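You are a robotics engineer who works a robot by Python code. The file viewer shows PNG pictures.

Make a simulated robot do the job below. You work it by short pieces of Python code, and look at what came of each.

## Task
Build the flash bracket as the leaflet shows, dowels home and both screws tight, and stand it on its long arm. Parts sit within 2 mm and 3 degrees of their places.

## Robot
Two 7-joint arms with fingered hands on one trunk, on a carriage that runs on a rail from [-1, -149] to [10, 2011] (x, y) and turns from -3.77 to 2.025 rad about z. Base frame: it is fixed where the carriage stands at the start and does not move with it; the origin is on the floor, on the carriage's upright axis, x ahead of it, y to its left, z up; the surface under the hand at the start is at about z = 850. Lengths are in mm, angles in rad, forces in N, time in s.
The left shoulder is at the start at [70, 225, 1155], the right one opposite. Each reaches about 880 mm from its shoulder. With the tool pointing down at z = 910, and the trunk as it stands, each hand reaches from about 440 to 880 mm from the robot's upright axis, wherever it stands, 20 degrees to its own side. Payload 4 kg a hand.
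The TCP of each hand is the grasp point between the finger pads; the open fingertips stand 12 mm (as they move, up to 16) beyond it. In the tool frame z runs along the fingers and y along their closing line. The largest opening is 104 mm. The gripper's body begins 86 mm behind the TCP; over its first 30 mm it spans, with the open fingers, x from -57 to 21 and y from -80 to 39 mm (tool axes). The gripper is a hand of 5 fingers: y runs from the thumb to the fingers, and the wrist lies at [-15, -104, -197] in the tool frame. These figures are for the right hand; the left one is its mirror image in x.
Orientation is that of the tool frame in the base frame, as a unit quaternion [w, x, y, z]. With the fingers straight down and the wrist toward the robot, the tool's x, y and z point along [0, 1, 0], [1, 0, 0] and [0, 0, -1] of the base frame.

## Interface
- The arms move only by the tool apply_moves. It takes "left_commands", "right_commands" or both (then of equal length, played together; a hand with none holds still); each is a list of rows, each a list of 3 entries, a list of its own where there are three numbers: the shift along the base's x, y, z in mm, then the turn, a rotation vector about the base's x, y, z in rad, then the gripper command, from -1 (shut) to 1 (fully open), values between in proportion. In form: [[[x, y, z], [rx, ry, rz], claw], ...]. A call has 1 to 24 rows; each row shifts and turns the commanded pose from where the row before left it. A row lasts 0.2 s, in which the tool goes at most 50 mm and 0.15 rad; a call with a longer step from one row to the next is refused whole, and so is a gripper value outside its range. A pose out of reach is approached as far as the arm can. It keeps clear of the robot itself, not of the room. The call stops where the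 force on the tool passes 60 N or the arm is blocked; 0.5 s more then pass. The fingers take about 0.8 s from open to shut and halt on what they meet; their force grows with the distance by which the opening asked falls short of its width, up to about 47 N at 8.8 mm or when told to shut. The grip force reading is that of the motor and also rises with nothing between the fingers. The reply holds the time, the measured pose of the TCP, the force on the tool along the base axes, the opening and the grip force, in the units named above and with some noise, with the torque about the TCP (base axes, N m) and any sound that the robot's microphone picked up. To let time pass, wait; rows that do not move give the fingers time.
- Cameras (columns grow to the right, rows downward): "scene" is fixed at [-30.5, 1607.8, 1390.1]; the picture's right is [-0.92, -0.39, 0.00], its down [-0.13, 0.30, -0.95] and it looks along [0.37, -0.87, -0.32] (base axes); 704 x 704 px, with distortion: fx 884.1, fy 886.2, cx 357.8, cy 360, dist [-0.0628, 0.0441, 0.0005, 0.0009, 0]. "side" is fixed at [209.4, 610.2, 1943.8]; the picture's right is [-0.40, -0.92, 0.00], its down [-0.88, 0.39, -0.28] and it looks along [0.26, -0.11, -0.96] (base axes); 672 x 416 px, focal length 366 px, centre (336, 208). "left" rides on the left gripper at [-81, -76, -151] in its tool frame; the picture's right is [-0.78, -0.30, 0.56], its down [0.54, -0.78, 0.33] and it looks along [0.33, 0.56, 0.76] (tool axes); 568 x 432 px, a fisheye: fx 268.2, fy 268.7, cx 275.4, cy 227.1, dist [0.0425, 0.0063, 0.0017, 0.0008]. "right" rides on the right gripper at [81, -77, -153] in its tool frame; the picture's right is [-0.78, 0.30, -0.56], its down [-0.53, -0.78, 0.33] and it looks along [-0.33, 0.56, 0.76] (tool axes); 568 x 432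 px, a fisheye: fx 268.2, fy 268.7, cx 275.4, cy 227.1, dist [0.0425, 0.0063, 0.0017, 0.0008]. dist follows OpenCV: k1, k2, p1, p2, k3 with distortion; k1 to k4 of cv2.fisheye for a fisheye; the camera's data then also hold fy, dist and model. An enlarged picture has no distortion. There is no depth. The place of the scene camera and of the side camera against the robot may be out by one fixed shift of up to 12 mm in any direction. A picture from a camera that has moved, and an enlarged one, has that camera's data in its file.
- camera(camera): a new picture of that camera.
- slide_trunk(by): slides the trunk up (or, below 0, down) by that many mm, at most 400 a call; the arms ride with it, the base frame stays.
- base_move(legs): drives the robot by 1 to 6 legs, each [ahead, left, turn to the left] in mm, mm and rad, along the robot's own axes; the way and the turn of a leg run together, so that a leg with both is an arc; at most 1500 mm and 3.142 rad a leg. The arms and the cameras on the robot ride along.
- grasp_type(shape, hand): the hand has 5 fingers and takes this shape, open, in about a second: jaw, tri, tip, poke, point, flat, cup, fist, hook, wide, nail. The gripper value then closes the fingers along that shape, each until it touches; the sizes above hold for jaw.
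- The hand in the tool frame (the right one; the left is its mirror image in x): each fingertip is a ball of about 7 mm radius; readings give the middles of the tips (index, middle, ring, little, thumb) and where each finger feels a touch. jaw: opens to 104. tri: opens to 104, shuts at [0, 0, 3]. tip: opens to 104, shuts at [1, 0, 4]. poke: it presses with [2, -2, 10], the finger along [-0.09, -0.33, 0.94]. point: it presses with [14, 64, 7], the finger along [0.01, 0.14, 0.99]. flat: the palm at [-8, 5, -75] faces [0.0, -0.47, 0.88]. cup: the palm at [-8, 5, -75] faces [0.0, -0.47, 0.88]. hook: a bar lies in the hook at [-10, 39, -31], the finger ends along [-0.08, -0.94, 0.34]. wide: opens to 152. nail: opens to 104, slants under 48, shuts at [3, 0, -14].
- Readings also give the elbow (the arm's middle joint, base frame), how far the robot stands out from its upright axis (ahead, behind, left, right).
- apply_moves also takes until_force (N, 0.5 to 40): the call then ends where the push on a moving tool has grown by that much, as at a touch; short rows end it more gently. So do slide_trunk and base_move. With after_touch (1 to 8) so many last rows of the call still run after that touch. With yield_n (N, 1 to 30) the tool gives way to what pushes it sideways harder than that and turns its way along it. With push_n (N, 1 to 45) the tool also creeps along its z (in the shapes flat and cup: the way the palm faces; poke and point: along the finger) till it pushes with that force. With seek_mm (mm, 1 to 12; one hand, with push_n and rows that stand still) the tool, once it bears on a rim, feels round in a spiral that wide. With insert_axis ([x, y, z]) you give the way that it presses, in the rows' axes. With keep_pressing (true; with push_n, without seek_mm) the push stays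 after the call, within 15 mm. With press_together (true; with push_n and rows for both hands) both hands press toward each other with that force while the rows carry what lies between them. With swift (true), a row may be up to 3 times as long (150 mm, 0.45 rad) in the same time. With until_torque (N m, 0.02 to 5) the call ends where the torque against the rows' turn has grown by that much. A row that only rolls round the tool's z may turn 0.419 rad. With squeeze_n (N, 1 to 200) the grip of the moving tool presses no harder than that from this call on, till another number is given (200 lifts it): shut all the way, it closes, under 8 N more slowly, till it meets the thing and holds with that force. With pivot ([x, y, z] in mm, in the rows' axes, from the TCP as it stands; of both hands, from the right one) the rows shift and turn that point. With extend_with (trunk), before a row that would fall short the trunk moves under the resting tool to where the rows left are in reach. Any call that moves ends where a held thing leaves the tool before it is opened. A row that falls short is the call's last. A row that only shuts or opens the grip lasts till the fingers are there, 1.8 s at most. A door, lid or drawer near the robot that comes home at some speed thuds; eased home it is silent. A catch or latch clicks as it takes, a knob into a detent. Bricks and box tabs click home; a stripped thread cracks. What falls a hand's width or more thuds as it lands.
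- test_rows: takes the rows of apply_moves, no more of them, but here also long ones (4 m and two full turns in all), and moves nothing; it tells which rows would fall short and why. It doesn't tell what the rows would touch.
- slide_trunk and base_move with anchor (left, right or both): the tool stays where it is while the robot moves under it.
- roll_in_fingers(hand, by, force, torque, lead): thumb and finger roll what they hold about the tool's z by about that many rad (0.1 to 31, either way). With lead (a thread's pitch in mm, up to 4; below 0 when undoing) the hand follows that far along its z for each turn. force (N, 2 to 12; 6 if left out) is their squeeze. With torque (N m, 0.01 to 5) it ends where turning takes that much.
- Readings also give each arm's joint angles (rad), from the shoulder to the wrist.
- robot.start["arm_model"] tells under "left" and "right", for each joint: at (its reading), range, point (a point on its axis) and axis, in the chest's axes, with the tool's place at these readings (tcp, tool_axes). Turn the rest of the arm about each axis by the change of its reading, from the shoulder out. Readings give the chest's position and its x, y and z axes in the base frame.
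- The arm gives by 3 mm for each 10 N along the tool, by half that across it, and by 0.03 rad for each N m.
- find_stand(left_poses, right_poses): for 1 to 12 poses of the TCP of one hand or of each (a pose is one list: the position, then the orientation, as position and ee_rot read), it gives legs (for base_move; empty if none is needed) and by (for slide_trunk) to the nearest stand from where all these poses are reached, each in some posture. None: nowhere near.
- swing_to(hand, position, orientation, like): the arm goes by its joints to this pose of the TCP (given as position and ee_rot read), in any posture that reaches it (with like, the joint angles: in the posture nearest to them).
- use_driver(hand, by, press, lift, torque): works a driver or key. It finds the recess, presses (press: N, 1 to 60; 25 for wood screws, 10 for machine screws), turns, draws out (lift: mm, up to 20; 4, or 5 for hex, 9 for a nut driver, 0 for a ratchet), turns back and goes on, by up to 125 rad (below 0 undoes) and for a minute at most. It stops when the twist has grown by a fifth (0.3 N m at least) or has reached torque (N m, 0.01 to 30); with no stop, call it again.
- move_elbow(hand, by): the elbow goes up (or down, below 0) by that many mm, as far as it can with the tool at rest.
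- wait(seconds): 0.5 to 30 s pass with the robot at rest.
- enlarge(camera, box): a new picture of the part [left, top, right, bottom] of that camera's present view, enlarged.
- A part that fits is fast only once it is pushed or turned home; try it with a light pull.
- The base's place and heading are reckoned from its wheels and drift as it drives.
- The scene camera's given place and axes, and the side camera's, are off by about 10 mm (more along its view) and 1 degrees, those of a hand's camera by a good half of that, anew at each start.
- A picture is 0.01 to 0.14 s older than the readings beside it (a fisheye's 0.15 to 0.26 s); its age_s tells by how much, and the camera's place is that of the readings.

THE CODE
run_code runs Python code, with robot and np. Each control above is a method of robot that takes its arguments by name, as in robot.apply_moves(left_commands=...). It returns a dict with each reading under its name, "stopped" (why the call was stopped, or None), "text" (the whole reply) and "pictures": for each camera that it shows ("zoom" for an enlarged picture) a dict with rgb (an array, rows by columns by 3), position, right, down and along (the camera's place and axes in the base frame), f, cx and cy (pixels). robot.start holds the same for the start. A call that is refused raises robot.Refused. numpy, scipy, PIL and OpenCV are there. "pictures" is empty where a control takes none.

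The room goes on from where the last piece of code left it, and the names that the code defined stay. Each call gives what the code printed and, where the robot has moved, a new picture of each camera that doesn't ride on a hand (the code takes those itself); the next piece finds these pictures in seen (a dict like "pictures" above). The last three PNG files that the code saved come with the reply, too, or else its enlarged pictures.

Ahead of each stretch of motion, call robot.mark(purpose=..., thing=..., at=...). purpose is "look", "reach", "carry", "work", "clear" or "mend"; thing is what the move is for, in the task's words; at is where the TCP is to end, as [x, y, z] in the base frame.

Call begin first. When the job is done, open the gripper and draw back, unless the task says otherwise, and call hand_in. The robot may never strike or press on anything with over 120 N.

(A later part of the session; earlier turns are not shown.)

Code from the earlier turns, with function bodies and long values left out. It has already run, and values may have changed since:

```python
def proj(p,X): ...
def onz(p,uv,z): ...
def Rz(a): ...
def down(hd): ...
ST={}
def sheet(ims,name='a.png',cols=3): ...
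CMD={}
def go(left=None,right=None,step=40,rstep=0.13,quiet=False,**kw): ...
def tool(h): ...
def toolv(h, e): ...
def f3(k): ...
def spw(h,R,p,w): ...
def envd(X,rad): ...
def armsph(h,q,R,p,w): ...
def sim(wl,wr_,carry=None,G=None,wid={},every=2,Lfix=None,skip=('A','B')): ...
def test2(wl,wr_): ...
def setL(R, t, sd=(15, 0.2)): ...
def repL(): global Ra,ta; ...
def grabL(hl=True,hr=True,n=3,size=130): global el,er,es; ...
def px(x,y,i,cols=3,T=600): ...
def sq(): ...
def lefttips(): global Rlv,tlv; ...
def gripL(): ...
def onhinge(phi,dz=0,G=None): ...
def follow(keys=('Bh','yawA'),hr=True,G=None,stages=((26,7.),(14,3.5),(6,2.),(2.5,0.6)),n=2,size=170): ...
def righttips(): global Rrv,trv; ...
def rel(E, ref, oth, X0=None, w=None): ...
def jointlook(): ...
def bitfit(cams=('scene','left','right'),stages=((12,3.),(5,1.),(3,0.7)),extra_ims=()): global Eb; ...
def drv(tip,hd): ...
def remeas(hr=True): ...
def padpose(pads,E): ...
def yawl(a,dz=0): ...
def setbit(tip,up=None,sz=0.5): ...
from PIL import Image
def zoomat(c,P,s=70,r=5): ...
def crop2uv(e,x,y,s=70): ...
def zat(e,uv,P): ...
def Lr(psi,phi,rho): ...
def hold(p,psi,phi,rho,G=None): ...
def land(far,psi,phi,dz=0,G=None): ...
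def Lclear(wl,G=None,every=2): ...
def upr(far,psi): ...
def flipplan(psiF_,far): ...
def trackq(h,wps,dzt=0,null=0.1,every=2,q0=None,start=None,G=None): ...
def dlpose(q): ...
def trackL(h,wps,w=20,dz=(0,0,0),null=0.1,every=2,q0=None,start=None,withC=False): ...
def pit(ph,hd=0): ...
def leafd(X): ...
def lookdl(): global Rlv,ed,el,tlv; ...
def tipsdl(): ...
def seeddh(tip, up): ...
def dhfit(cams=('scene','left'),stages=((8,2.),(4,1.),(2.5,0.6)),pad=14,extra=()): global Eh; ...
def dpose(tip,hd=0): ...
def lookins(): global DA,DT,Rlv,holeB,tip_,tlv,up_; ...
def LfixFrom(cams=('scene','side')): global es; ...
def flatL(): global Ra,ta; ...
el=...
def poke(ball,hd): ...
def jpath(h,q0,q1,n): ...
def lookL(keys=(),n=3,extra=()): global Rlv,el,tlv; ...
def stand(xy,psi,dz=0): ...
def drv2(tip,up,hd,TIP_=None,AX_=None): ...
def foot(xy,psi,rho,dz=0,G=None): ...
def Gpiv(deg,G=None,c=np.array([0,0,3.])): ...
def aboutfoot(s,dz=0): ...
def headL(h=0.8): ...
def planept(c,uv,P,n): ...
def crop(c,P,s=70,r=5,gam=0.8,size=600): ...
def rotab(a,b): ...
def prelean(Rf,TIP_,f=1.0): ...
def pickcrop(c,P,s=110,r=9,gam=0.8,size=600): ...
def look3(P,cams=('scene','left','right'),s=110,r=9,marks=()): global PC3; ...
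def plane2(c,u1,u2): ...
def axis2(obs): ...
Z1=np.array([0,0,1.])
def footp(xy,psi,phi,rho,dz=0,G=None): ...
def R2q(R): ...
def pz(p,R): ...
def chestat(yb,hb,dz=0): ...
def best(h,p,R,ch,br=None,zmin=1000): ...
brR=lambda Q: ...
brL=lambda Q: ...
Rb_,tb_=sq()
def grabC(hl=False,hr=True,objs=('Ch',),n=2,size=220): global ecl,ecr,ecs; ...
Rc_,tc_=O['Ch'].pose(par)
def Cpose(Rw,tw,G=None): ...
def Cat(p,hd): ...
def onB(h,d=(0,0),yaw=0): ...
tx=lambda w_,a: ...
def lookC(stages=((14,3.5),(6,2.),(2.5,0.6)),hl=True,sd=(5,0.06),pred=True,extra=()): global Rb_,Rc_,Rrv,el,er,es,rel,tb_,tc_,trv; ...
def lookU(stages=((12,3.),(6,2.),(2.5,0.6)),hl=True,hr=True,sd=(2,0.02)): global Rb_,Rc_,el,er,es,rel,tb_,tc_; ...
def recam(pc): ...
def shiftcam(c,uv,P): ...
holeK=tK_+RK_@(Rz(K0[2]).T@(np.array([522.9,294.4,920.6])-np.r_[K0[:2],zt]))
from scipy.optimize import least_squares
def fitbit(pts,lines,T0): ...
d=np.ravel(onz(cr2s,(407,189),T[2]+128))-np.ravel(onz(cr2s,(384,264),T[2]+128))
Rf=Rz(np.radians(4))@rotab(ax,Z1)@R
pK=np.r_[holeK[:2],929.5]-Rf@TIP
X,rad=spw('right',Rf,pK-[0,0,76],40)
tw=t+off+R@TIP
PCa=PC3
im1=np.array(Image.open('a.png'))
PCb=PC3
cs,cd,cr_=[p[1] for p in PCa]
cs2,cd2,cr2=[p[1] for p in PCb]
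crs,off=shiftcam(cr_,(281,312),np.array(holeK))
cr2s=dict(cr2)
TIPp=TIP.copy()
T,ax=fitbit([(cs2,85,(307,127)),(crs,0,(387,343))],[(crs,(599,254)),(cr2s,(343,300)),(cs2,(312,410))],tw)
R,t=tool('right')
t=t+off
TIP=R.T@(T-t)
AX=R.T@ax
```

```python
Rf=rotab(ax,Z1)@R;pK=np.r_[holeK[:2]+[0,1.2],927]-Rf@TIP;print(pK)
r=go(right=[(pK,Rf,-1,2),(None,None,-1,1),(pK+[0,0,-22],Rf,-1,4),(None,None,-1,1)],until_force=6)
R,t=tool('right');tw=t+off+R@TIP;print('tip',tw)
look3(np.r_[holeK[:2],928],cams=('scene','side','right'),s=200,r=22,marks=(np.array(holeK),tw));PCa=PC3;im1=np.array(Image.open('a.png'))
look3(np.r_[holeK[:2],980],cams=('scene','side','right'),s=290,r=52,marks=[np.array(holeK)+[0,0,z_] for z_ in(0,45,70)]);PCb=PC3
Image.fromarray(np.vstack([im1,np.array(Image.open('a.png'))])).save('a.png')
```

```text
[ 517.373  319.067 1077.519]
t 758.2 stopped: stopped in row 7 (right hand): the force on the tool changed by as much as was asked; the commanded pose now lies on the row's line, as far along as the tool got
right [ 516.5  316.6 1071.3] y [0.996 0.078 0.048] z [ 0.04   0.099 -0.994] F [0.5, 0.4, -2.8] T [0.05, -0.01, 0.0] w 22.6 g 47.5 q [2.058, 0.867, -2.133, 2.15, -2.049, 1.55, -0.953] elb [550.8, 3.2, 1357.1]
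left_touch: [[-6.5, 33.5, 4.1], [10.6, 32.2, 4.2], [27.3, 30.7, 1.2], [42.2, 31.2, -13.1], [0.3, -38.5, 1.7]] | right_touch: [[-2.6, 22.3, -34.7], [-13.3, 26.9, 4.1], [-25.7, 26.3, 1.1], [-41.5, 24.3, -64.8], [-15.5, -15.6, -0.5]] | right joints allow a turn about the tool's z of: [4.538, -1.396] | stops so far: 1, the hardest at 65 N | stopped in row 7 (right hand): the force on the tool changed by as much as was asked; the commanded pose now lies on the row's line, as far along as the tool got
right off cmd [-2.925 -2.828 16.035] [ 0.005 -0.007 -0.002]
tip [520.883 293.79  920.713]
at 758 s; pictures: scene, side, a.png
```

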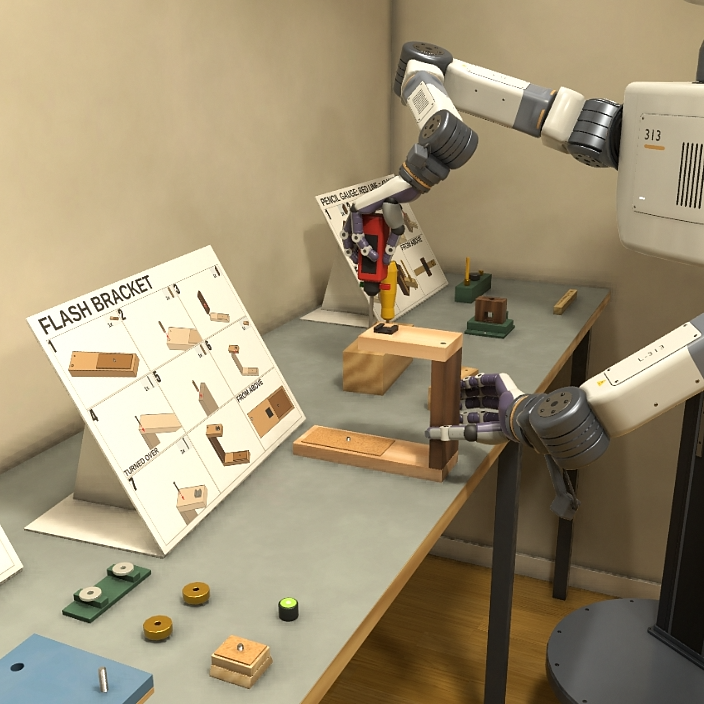

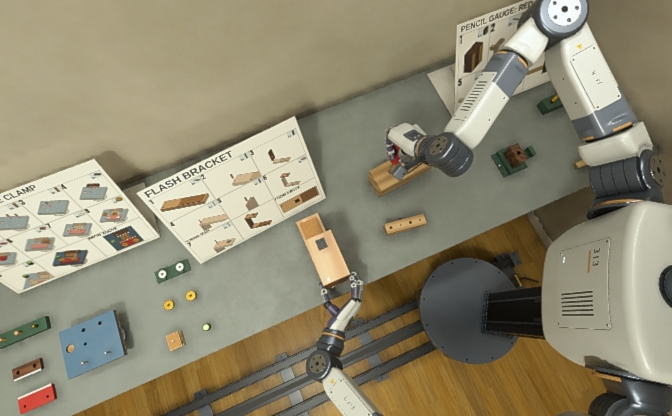

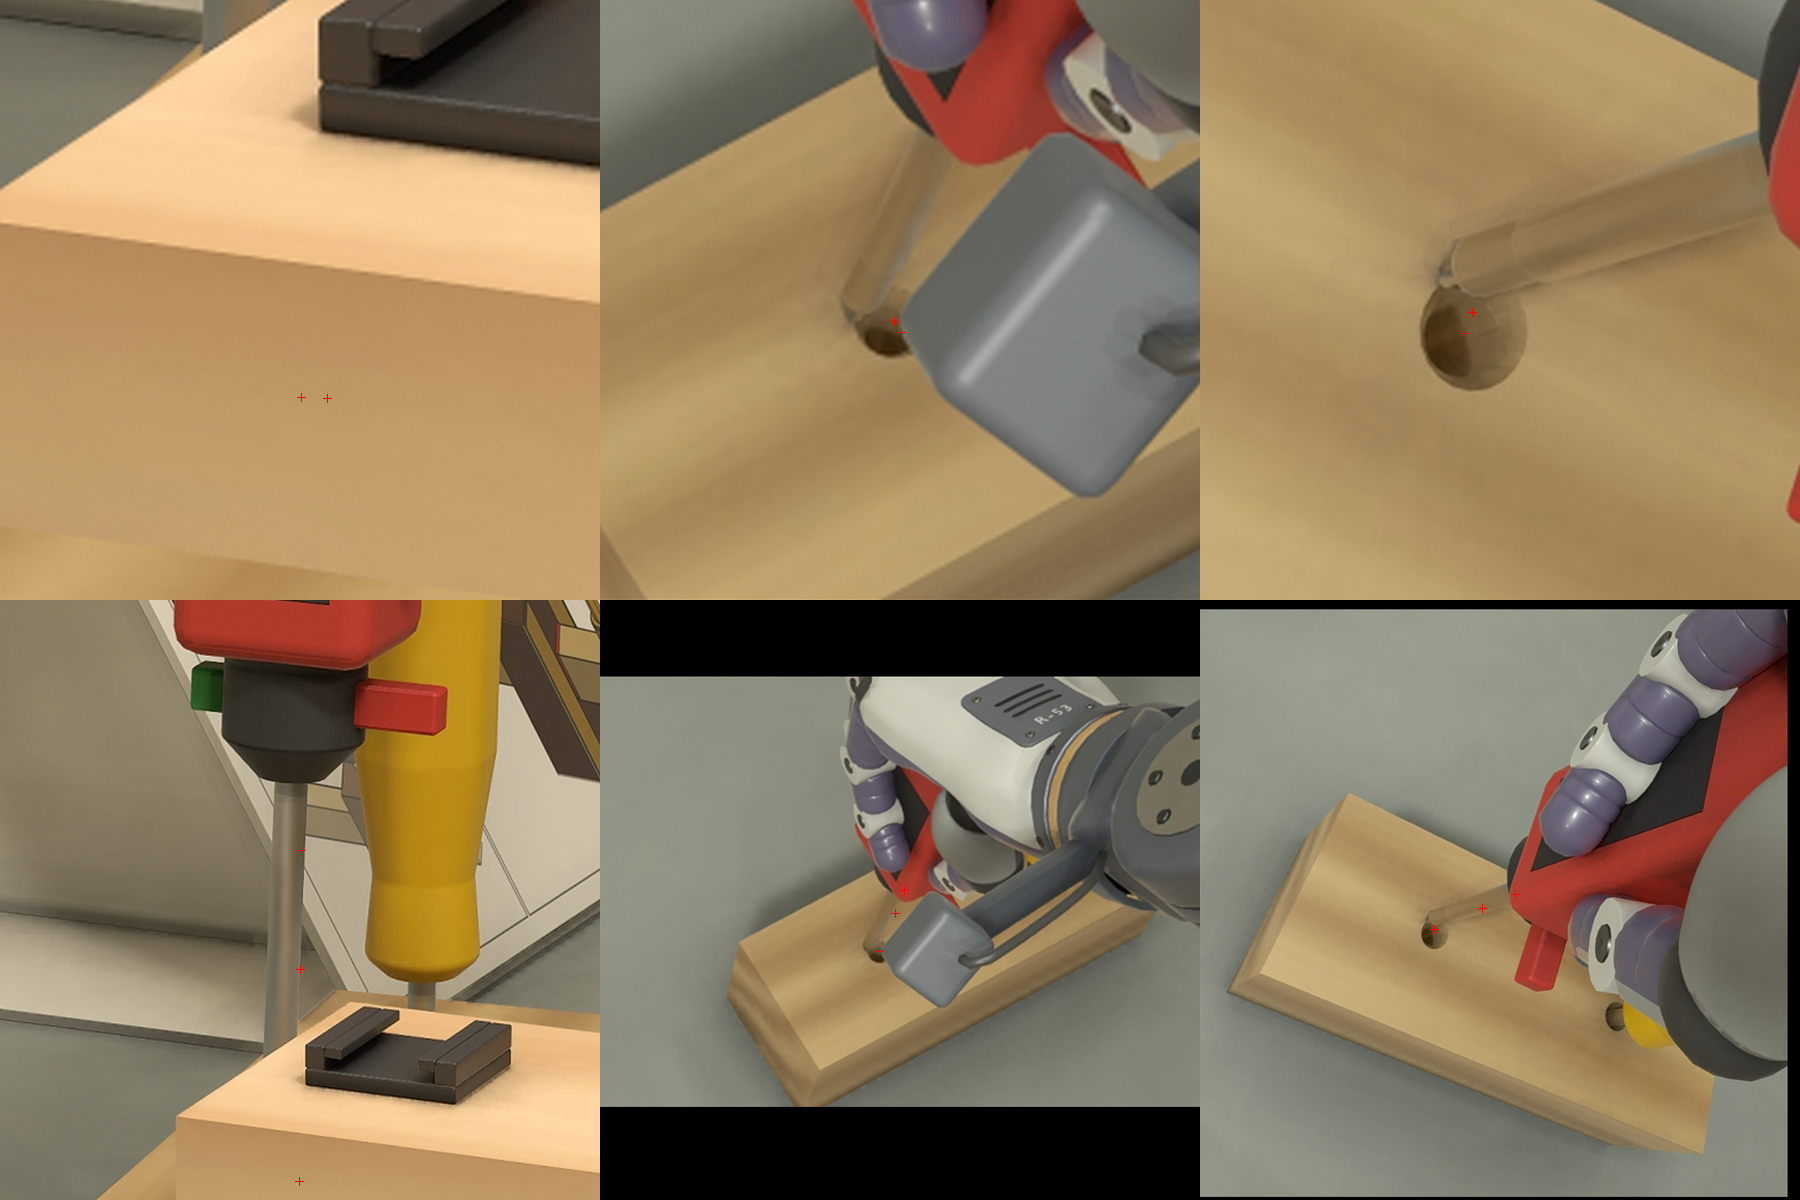

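```python
cs,cd,cr_=[p[1] for p in PCa];cs2,cd2,cr2=[p[1] for p in PCb]
crs,off=shiftcam(cr_,(273,334),np.array(holeK));cr2s=dict(cr2);cr2s['position']=cr2['position']+off;print(off)
TIPp=TIP.copy()
T,ax=fitbit([(cs2,85,(291,183)),(crs,0,(243,273)),(cd,0,(254,317))],[(crs,(555,174)),(cs2,(282,420)),(cd,(330,145)),(cs,(242,10))],tw);print(T,ax)
R,t=tool('right');t=t+off;TIP=R.T@(T-t);AX=R.T@ax;print(TIP,AX,'axis at TCP',TIP+AX*TIP[2],'creep',R@(TIP-TIPp));CMD['right']=(R,t)
print(ST['right_fingertips'],ST['right_touch'])
```

```text
[1.68  1.058 0.221]
res [-0.18 -0.01  0.02  0.37 -0.47 -0.34  0.42  0.32 -0.75 -0.42] sd [0.208 0.231 0.366 0.007 0.009]
[526.337 299.024 920.196] [-0.025 -0.029  0.999]
[-33.418   1.367 149.317] [ 0.069  0.022 -0.997] axis at TCP [-23.103   4.615   0.392] creep [ 3.642  4.937 -0.989]
[[5.4, -5.7, -5.1], [-13.7, 28.6, 4.7], [-25.5, 29.7, -0.4], [-42.1, 33.4, -12.2], [-14.8, -20.4, 0.1]] [[-2.6, 22.3, -34.7], [-13.3, 26.9, 4.1], [-25.7, 26.3, 1.1], [-41.5, 24.3, -64.8], [-15.5, -15.6, -0.5]]
at 758 s; pictures: none, as the robot has not moved
```

```python
Rf=rotab(ax,Z1)@R;pK=np.r_[holeK[:2],923.5]-Rf@TIP;print(pK,t)
r=go(right=[(t+[0,0,3],None,-1,1),(pK,Rf,-1,2),(None,None,-1,1),(pK+[0,0,-22],Rf,-1,4),(None,None,-1,1)],until_force=6)
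R,t=tool('right');tw=t+off+R@TIP;print('tip',tw)
look3(np.r_[holeK[:2],928],cams=('scene','side','right'),s=200,r=22,marks=(np.array(holeK),tw));PCa=PC3;im1=np.array(Image.open('a.png'))
look3(np.r_[holeK[:2],980],cams=('scene','side','right'),s=290,r=52,marks=[np.array(holeK)+[0,0,z_] for z_ in(0,45,60)]);PCb=PC3
Image.fromarray(np.vstack([im1,np.array(Image.open('a.png'))])).save('a.png')
```

```text
[ 516.538  316.549 1074.704] [ 516.128  317.297 1071.775]
t 760.5 stopped: stopped in row 8 (right hand): the force on the tool changed by as much as was asked; the commanded pose now lies on the row's line, as far along as the tool got
right [ 516.3  316.2 1059.6] y [0.997 0.078 0.023] z [ 0.017  0.071 -0.997] F [1.0, 0.0, -3.3] T [0.09, 0.03, 0.01] w 22.3 g 46.9 q [2.032, 0.862, -2.133, 2.128, -2.035, 1.541, -0.97] elb [548.4, 9.5, 1350.8]
left_touch: [[-6.6, 32.3, 4.4], [10.9, 31.8, 4.4], [27.6, 30.3, 0.0], [41.8, 31.2, -14.3], [0.1, -38.5, 2.7]] | right_touch: [-, [-14.3, 24.8, 3.7], [-26.7, 26.2, 0.2], [-41.3, 24.3, -66.0], [-14.3, -15.8, -0.3]] | right joints allow a turn about the tool's z of: [4.538, -1.396] | stops so far: 1, the hardest at 65 N | stopped in row 8 (right hand): the force on the tool changed by as much as was asked; the commanded pose now lies on the row's line, as far along as the tool got
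right off cmd [-0.914 -0.962  8.949] [ 0.001 -0.002 -0.001]
tip [523.931 294.127 910.667]
at 760 s; pictures: scene, side, a.png
```

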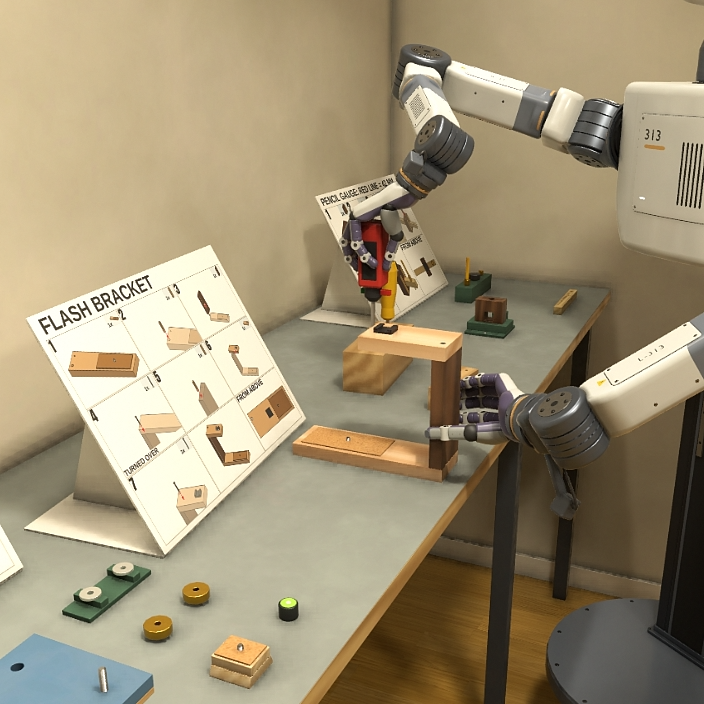

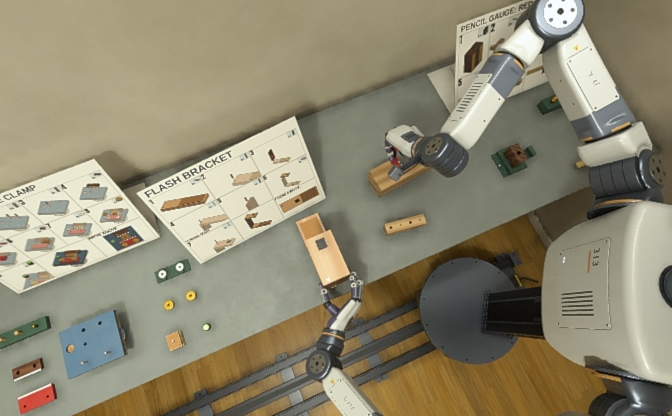

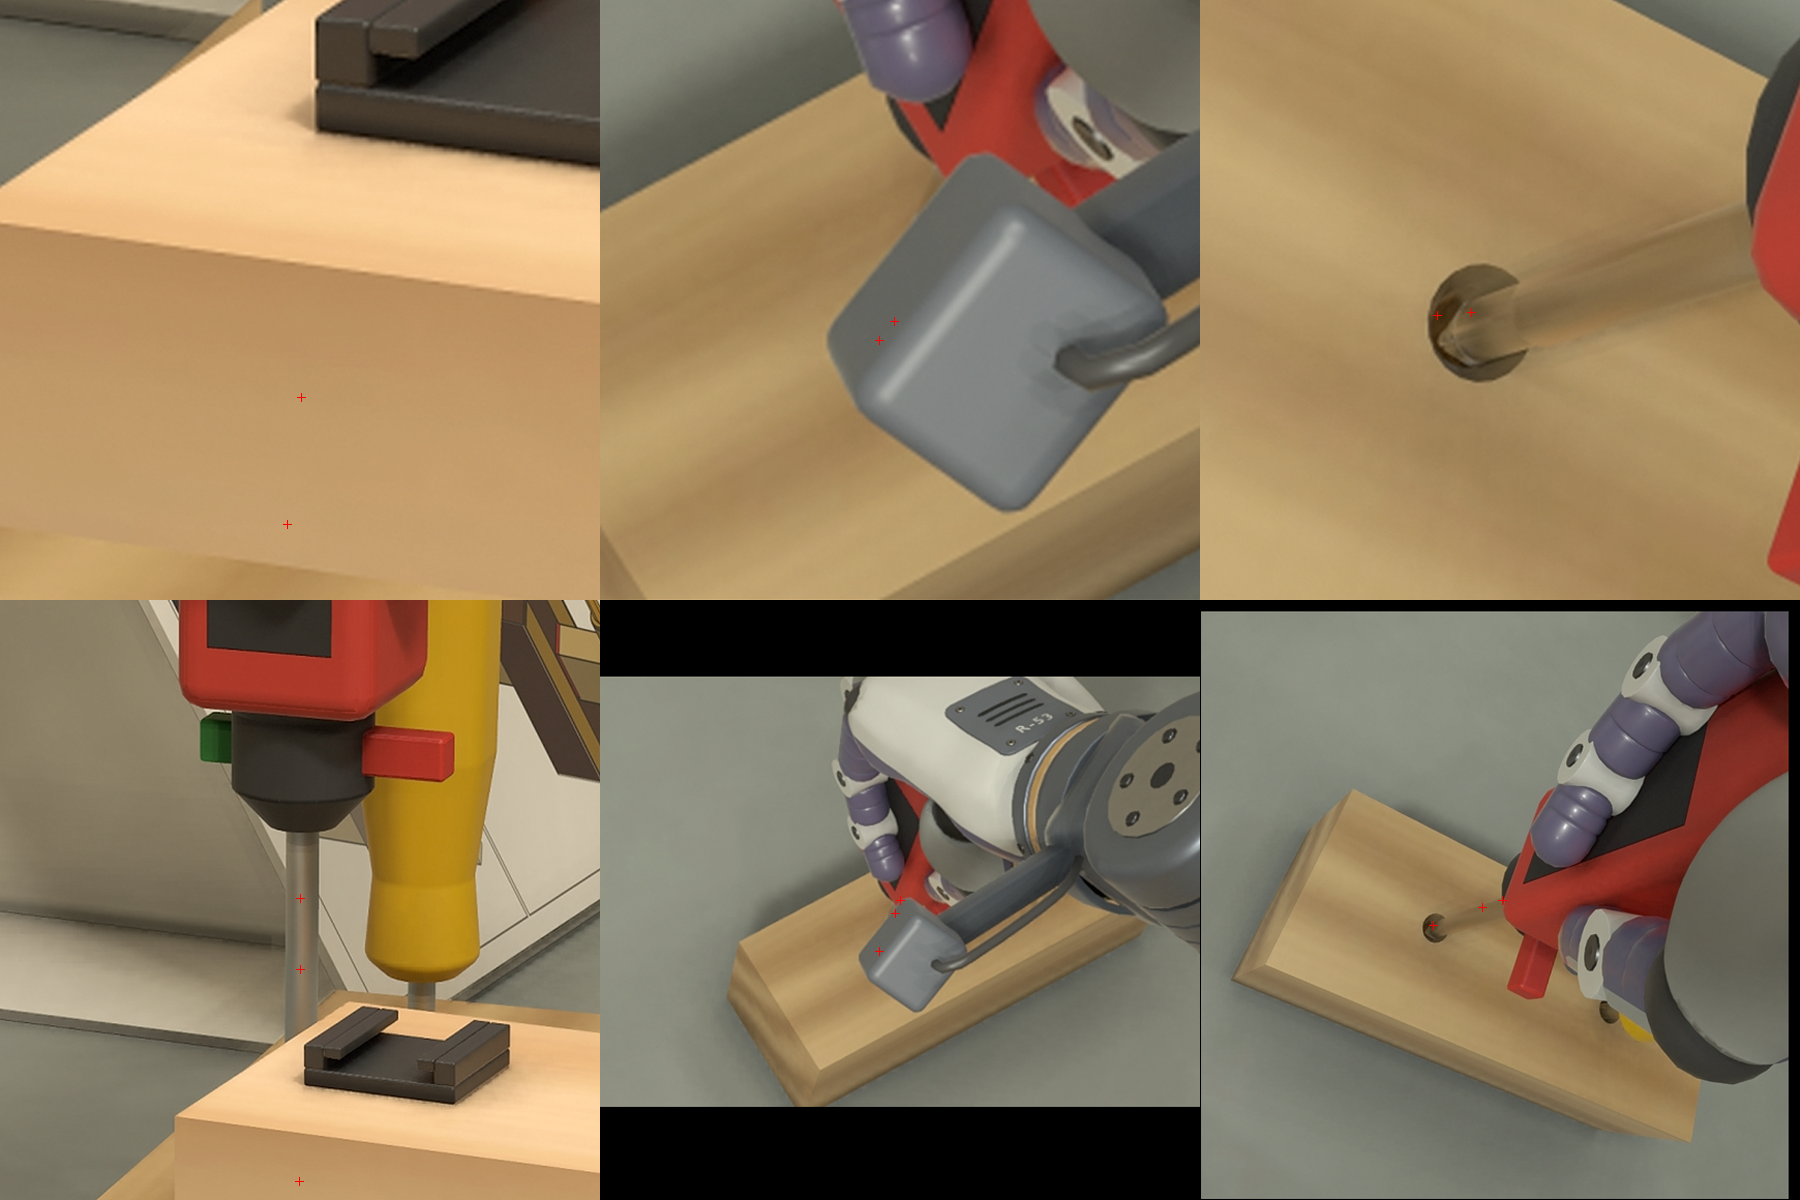

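```python
R,t=CMD['right']
r=go(right=[(t+[0.3,0.3,-10],None,-1,4),(t+[0.3,0.3,-48],None,-1,6),(t+[0.3,0.3,-57],None,-1,4),(None,None,-1,2)],until_force=9)
R,t=tool('right');tw=t+off+R@TIP;print('tip',tw)
look3(np.r_[holeK[:2],990],cams=('scene','side','right'),s=290,r=70,marks=[np.array(holeK)+[0,0,z_] for z_ in(0,45,156)]);PCb=PC3
```

```text
t 764.9 stopped: stopped in row 16 (right hand): the force on the tool changed by as much as was asked; the commanded pose now lies on the row's line, as far along as the tool got
right [ 517.1  318.9 1007.5] y [0.997 0.078 0.02 ] z [ 0.014  0.077 -0.997] F [-1.8, 1.0, -2.6] T [0.1, 0.11, -0.01] w 22.9 g 47.0 q [1.913, 0.841, -2.171, 2.105, -2.152, 1.482, -0.895] elb [553.7, 21.9, 1326.5]
left_mean force: [0.63, -0.78, -0.42] | left_touch: [[-5.7, 33.1, 4.3], [10.6, 32.0, 4.2], [27.3, 30.5, 0.1], [41.3, 30.8, -14.1], [0.0, -38.4, 1.7]] | right_mean force: [-1.08, 1.56, 3.47] | right_touch: [-, [-12.8, 24.4, 5.0], [-30.4, 27.6, -67.3], [-41.7, 23.9, -65.1], [-15.4, -16.9, 0.7]] | right joints allow a turn about the tool's z of: [4.538, -1.396] | stops so far: 1, the hardest at 65 N | stopped in row 16 (right hand): the force on the tool changed by as much as was asked; the commanded pose now lies on the row's line, as far along as the tool got
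right off cmd [0.38  1.966 4.187] [0.005 0.006 0.001]
tip [523.687 297.081 857.716]
at 765 s; pictures: scene, side, a.png
```

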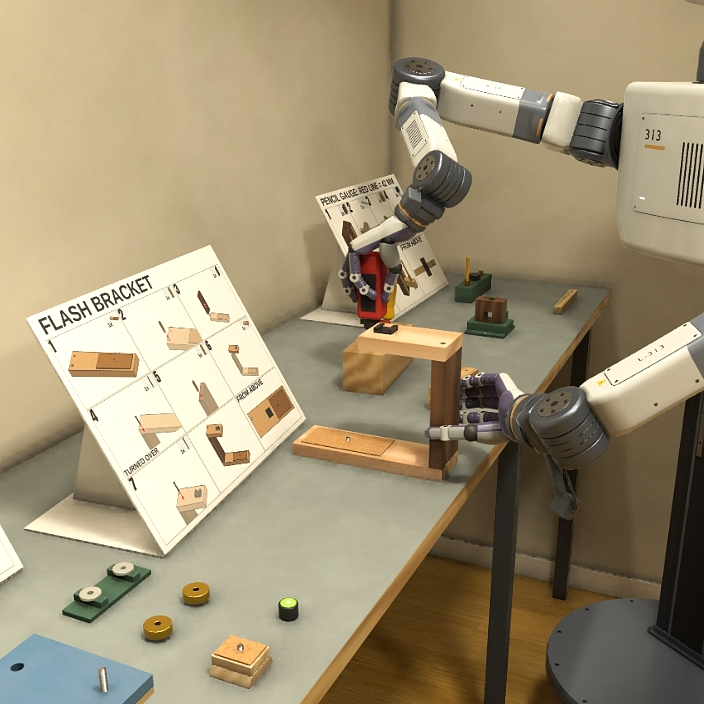

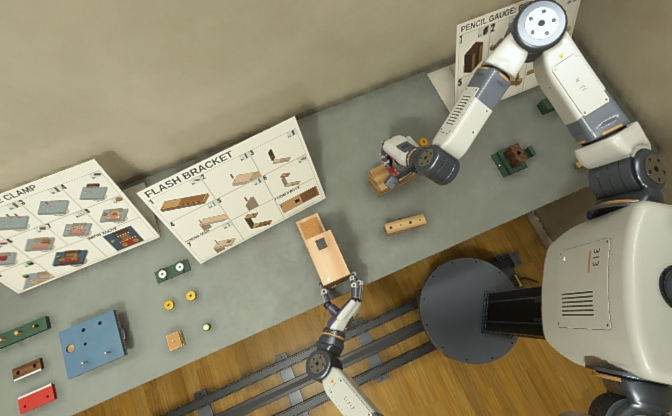

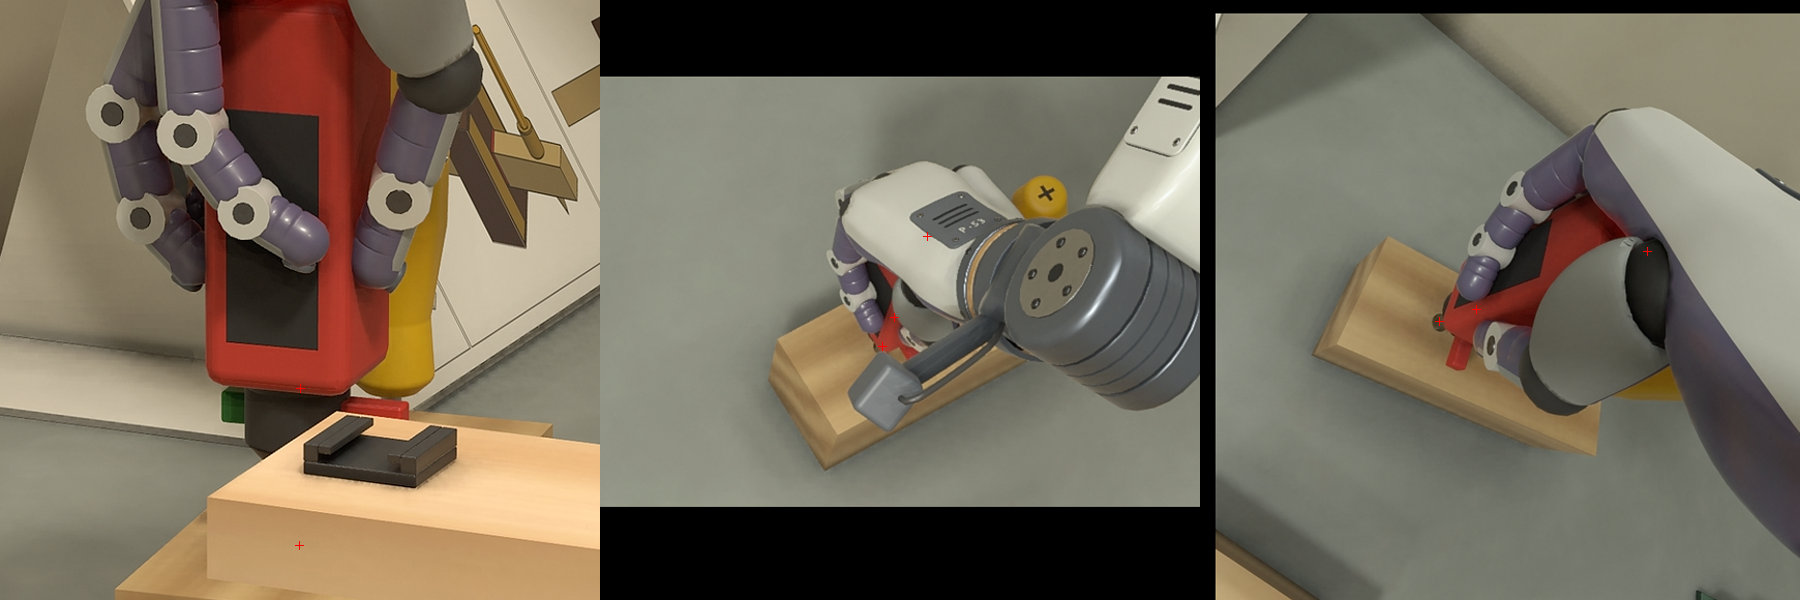

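```python
cs2=PCb[0][1];print('pad bottom',planept(cs2,(272,346),np.r_[holeK[:2]+[-1,21.2],982],np.array([-0.07,1,0])))
lookU(hr=False,stages=((18,4.),(10,3.),(6,2.),(2.5,0.6)));Rlv,tlv=toolv('left',el[0]);CMD['left']=(Rlv,tlv)
R,t=tool('right');CMD['right']=(R,t)
wr=[(t,None,-0.2,2),(t+[0,1.5,1],None,0.5,3),(t+[0,3,45],None,0.6,3),(t+[-3,4,112],None,0.6,3),(t+[-60,0,150],down(np.radians(5)),0.6,3),(None,None,0.6,1)]
wl=[(tlv,None,0.3,2),(tlv,None,0.8,3),(tlv-Rlv[:,2]*40,None,0.85,3),(tlv-Rlv[:,2]*100+[0,0,15],None,0.85,3),(None,None,0.85,4)]
test2(wl,wr);Q=sim(wl,wr,every=3)
```

```text
pad bottom [522.207 315.171 982.798]
[('scene', 517, 0.11), ('side', 44, 0.13), ('scene', 222, 0.14), ('left', 188, 0.25), ('left', 125, 0.26), ('left', 120, 0.2)]
yaw [0.731] gap [-0.021] ta [290.823 570.203 850.316] phi -179.94501792104342 psi 180.87106701722422 v_z -0.0032164609340978086
 far [array([511.3, 538.6, 868.6]), array([510.2, 608.6, 868.4])] Bend [array([ 309.2,  536. , 1018.4]), array([ 308.1,  606. , 1018.2]), array([ 291.2,  535.7, 1018.4]), array([ 290.1,  605.7, 1018.2])]
C hole rel. dowel [-0.087  0.278  0.056] rot [-0.026 -0.028 -0.155] screw hole [0.01  0.278 0.039]
sheet scale 0.8522727272727273
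15 rows: every row is in reach
3 hands 244 Lmin z -0.0
    l [300. 569. 918.] [ 1.27  0.58 -1.94  1.09  0.08  1.06 -0.43] e0 elb [-120.  560. 1163.] L (31, 0) {}
    r [ 516.  318. 1009.] [ 1.92  0.84 -2.17  2.1  -2.14  1.49 -0.9 ] e0 elb [ 554.   22. 1327.] L (244, 216) {'driver': 1}
6 hands 255 Lmin z -0.0
    l [287. 570. 922.] [ 1.28  0.62 -1.94  1.14  0.07  1.06 -0.43] e0 elb [-133.  562. 1167.] L (37, 9) {}
    r [ 516.  320. 1025.] [ 1.95  0.84 -2.15  2.1  -2.11  1.5  -0.92] e0 elb [ 553.   19. 1334.] L (253, 224) {'driver': 10}
9 hands 298 Lmin z -0.0
    l [242. 572. 938.] [ 1.32  0.75 -1.96  1.28  0.05  1.05 -0.44] e0 elb [-178.  564. 1185.] L (70, 38) {}
    r [ 515.  321. 1076.] [ 2.05  0.86 -2.1   2.11 -2.    1.56 -1.  ] e0 elb [ 549.    7. 1356.] L (285, 259) {'driver': 18}
12 hands 325 Lmin z -0.0
    l [203. 573. 958.] [ 1.37  0.87 -1.98  1.39  0.02  1.07 -0.43] e0 elb [-216.  561. 1202.] L (110, 75) {}
    r [ 494.  321. 1134.] [ 2.15  0.82 -2.02  2.11 -1.84  1.66 -1.05] e0 elb [ 539.    9. 1384.] L (324, 272) {}
15 hands 312 Lmin z -0.0
    l [203. 573. 958.] [ 1.37  0.87 -1.98  1.39  0.02  1.07 -0.43] e0 elb [-216.  561. 1202.] L (110, 75) {}
    r [ 456.  318. 1159.] [ 2.2   0.74 -1.96  2.12 -1.7   1.74 -1.02] e0 elb [ 526.   28. 1405.] L (344, 270) {}
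at 765 s; pictures: scene, side, a.png
```

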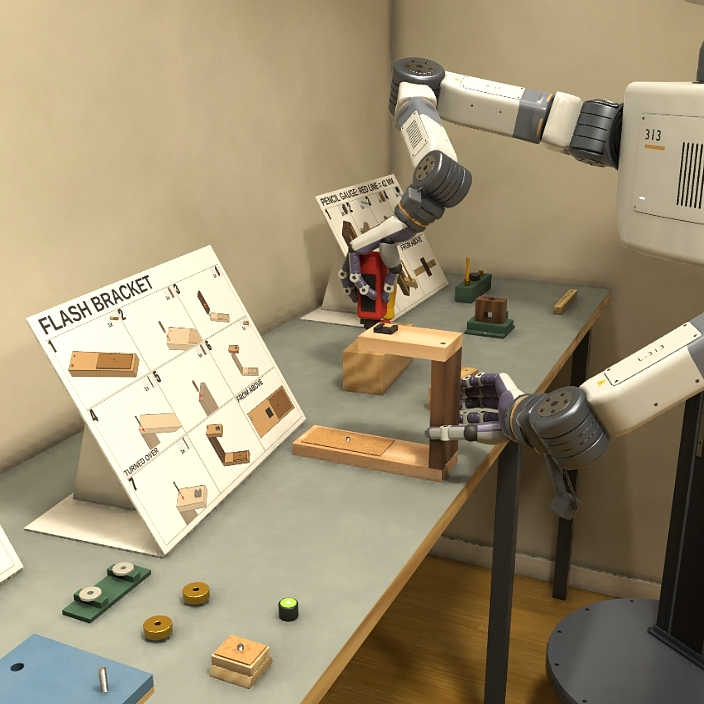

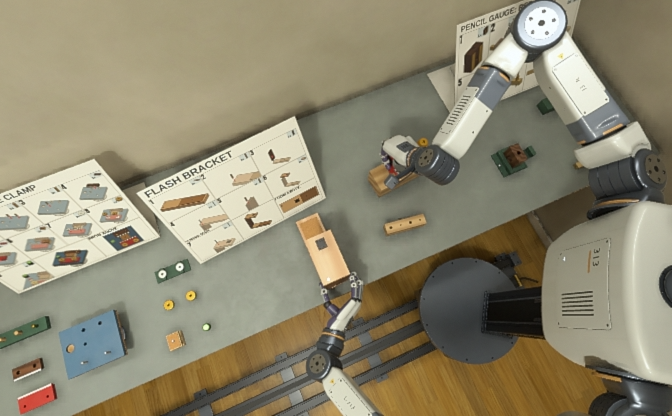

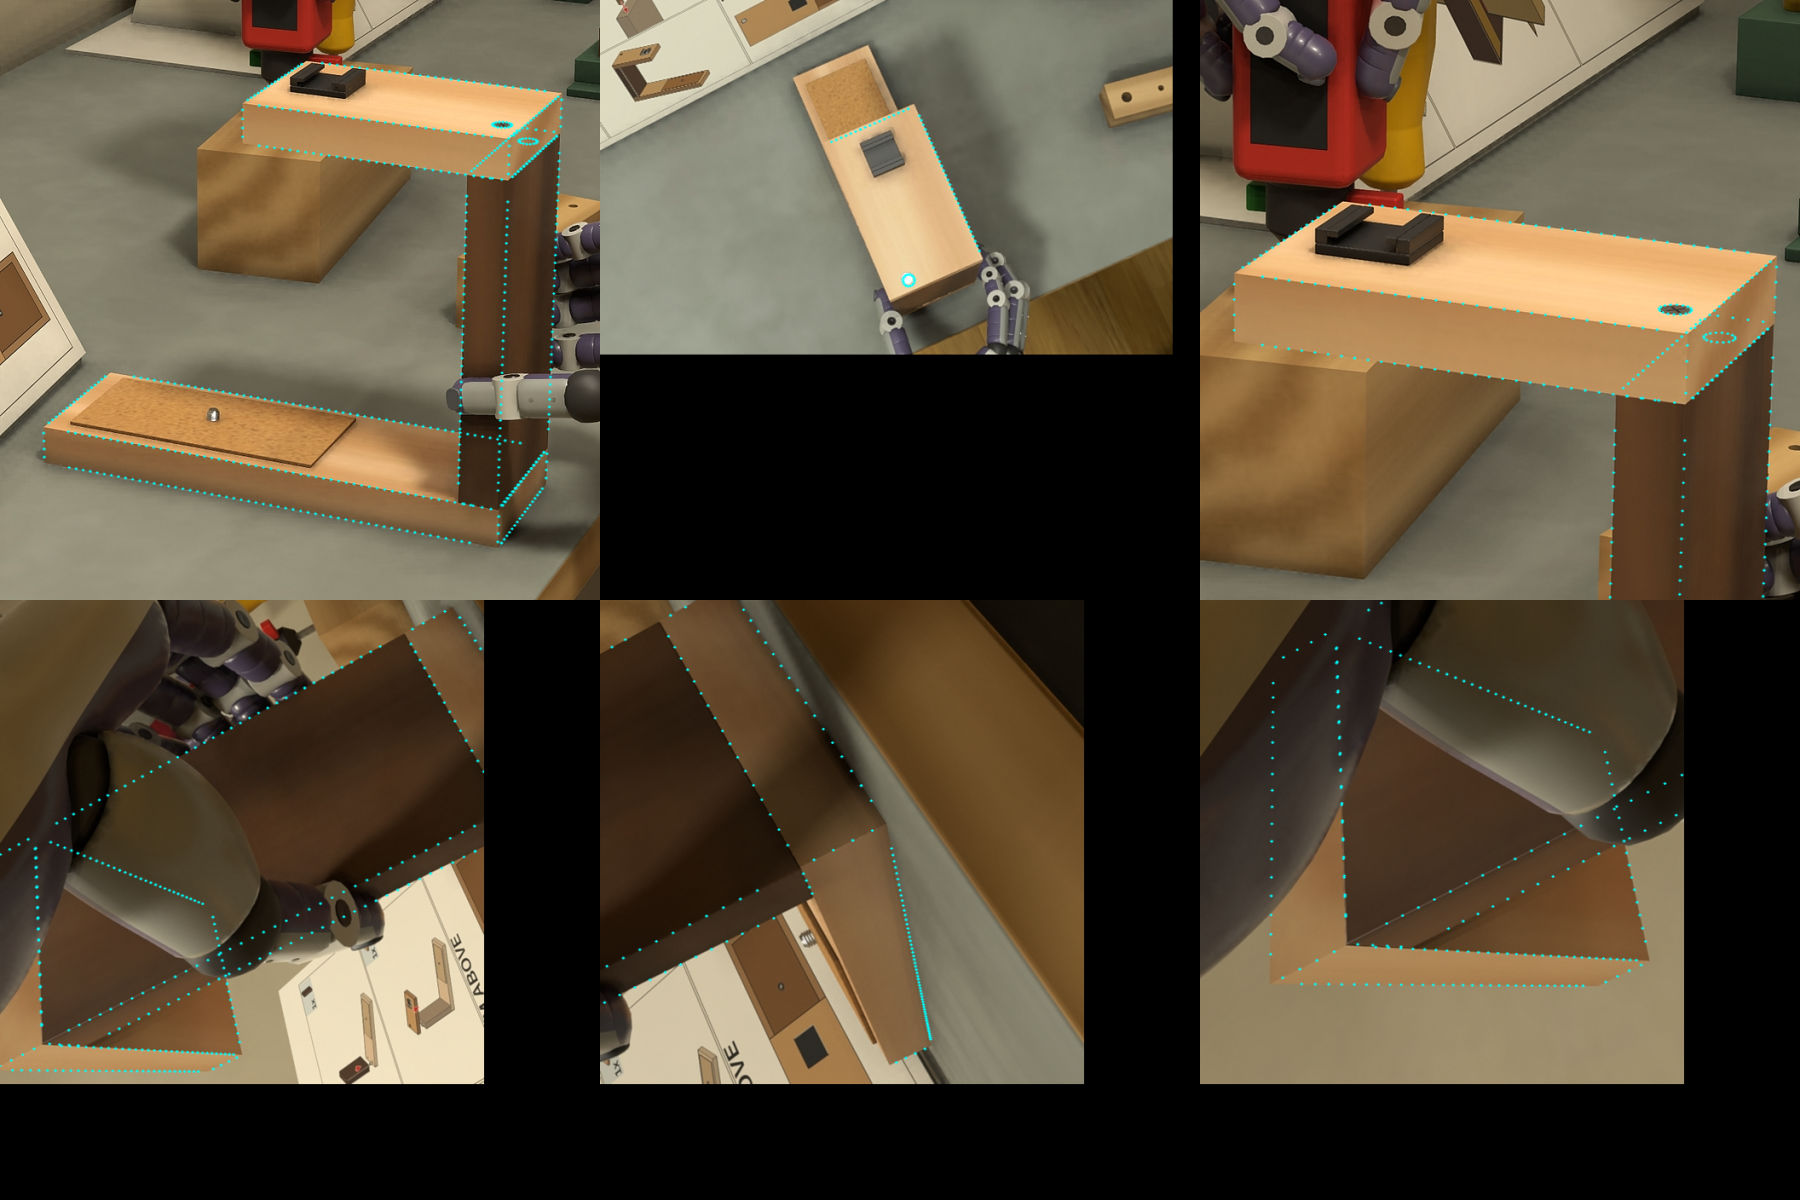

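```python
wr=[(t,None,-0.2,2),(t+[0,1.5,1],None,0.55,3),(None,None,0.6,1),(t+[0,3,45],None,0.6,3),(t+[-3,4,112],None,0.6,3),(t+[-60,0,150],down(np.radians(5)),0.7,3),(None,None,0.7,1)]
wl=[(tlv,None,0.3,2),(tlv,None,0.8,3),(None,None,0.85,1),(tlv-Rlv[:,2]*40,None,0.85,3),(tlv-Rlv[:,2]*100+[0,0,15],None,0.85,3),(None,None,0.85,4)]
robot.mark(purpose='clear',thing='driver and flash bracket',at=[float(x) for x in t+[-60,0,150]])
r=go(left=wl,right=wr)
lookU(hr=False,stages=((18,4.),(10,3.),(6,2.),(2.5,0.6)));im1=np.array(Image.open('a.png'))
h2=tc_+Rc_@[9,18,18]
ims=[pickcrop('scene',h2,s=170,r=14)[0],pickcrop('scene',tb_+Rb_@[0,20,12],s=250,r=22)[0],pickcrop('scene',np.r_[holeK[:2],1000],s=300,r=75)[0],pickcrop('side',np.r_[holeK[:2]+[0,-30],960],s=280,r=90)[0],pickcrop('left',tb_+Rb_@[0,0,10],s=270,r=35,gam=0.6)[0],pickcrop('side',tb_+Rb_@[70,0,120],s=280,r=110)[0]]
sheet(ims,'b.png',3)
```

```text
t 771.4 stopped: None
left [202.6 571.4 959. ] y [-0.051 -0.998 -0.042] z [ 0.968 -0.039 -0.248] F [0.4, 0.2, -1.0] T [0.02, -0.04, -0.02] w 96.7 g 0.0 q [1.351, 0.885, -1.96, 1.403, 0.005, 1.054, -0.417] elb [-221.5, 562.7, 1199.5]
right [ 457.1  318.5 1156.5] y [0.996 0.095 0.003] z [ 0.003 -0.003 -1.   ] F [0.3, 1.0, 0.3] T [0.01, 0.02, -0.01] w 87.8 g 0.1 q [2.178, 0.744, -1.953, 2.122, -1.719, 1.744, -1.023] elb [530.3, 29.5, 1398.9]
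left joints allow a turn about the tool's z of: [1.396, -3.491] | right joints allow a turn about the tool's z of: [4.538, -1.571] | stops so far: 1, the hardest at 65 N
left off cmd [-1.109 -2.628  0.358] [0.001 0.    0.002]
right off cmd [ 0.247  1.671 -0.299] [-0.003 -0.006  0.006]
[('scene', 517, 0.12), ('side', 45, 0.11), ('scene', 224, 0.1), ('left', 391, 0.21), ('left', 102, 0.11)]
yaw [0.731] gap [-0.021] ta [290.668 570.379 850.437] phi -179.9609912212631 psi 180.9577671662569 v_z -0.0015740133273215416
 far [array([511.2, 539.1, 868.6]), array([510. , 609.1, 868.5])] Bend [array([ 309.1,  535.9, 1018.5]), array([ 308. ,  605.9, 1018.4]), array([ 291.1,  535.6, 1018.5]), array([ 290. ,  605.6, 1018.4])]
C hole rel. dowel [-0.044 -0.018 -0.026] rot [ 0.04   0.018 -0.213] screw hole [ 0.09  -0.018 -0.001]
sheet scale 0.8522727272727273
at 771 s; pictures: scene, side, a.png, b.png
```

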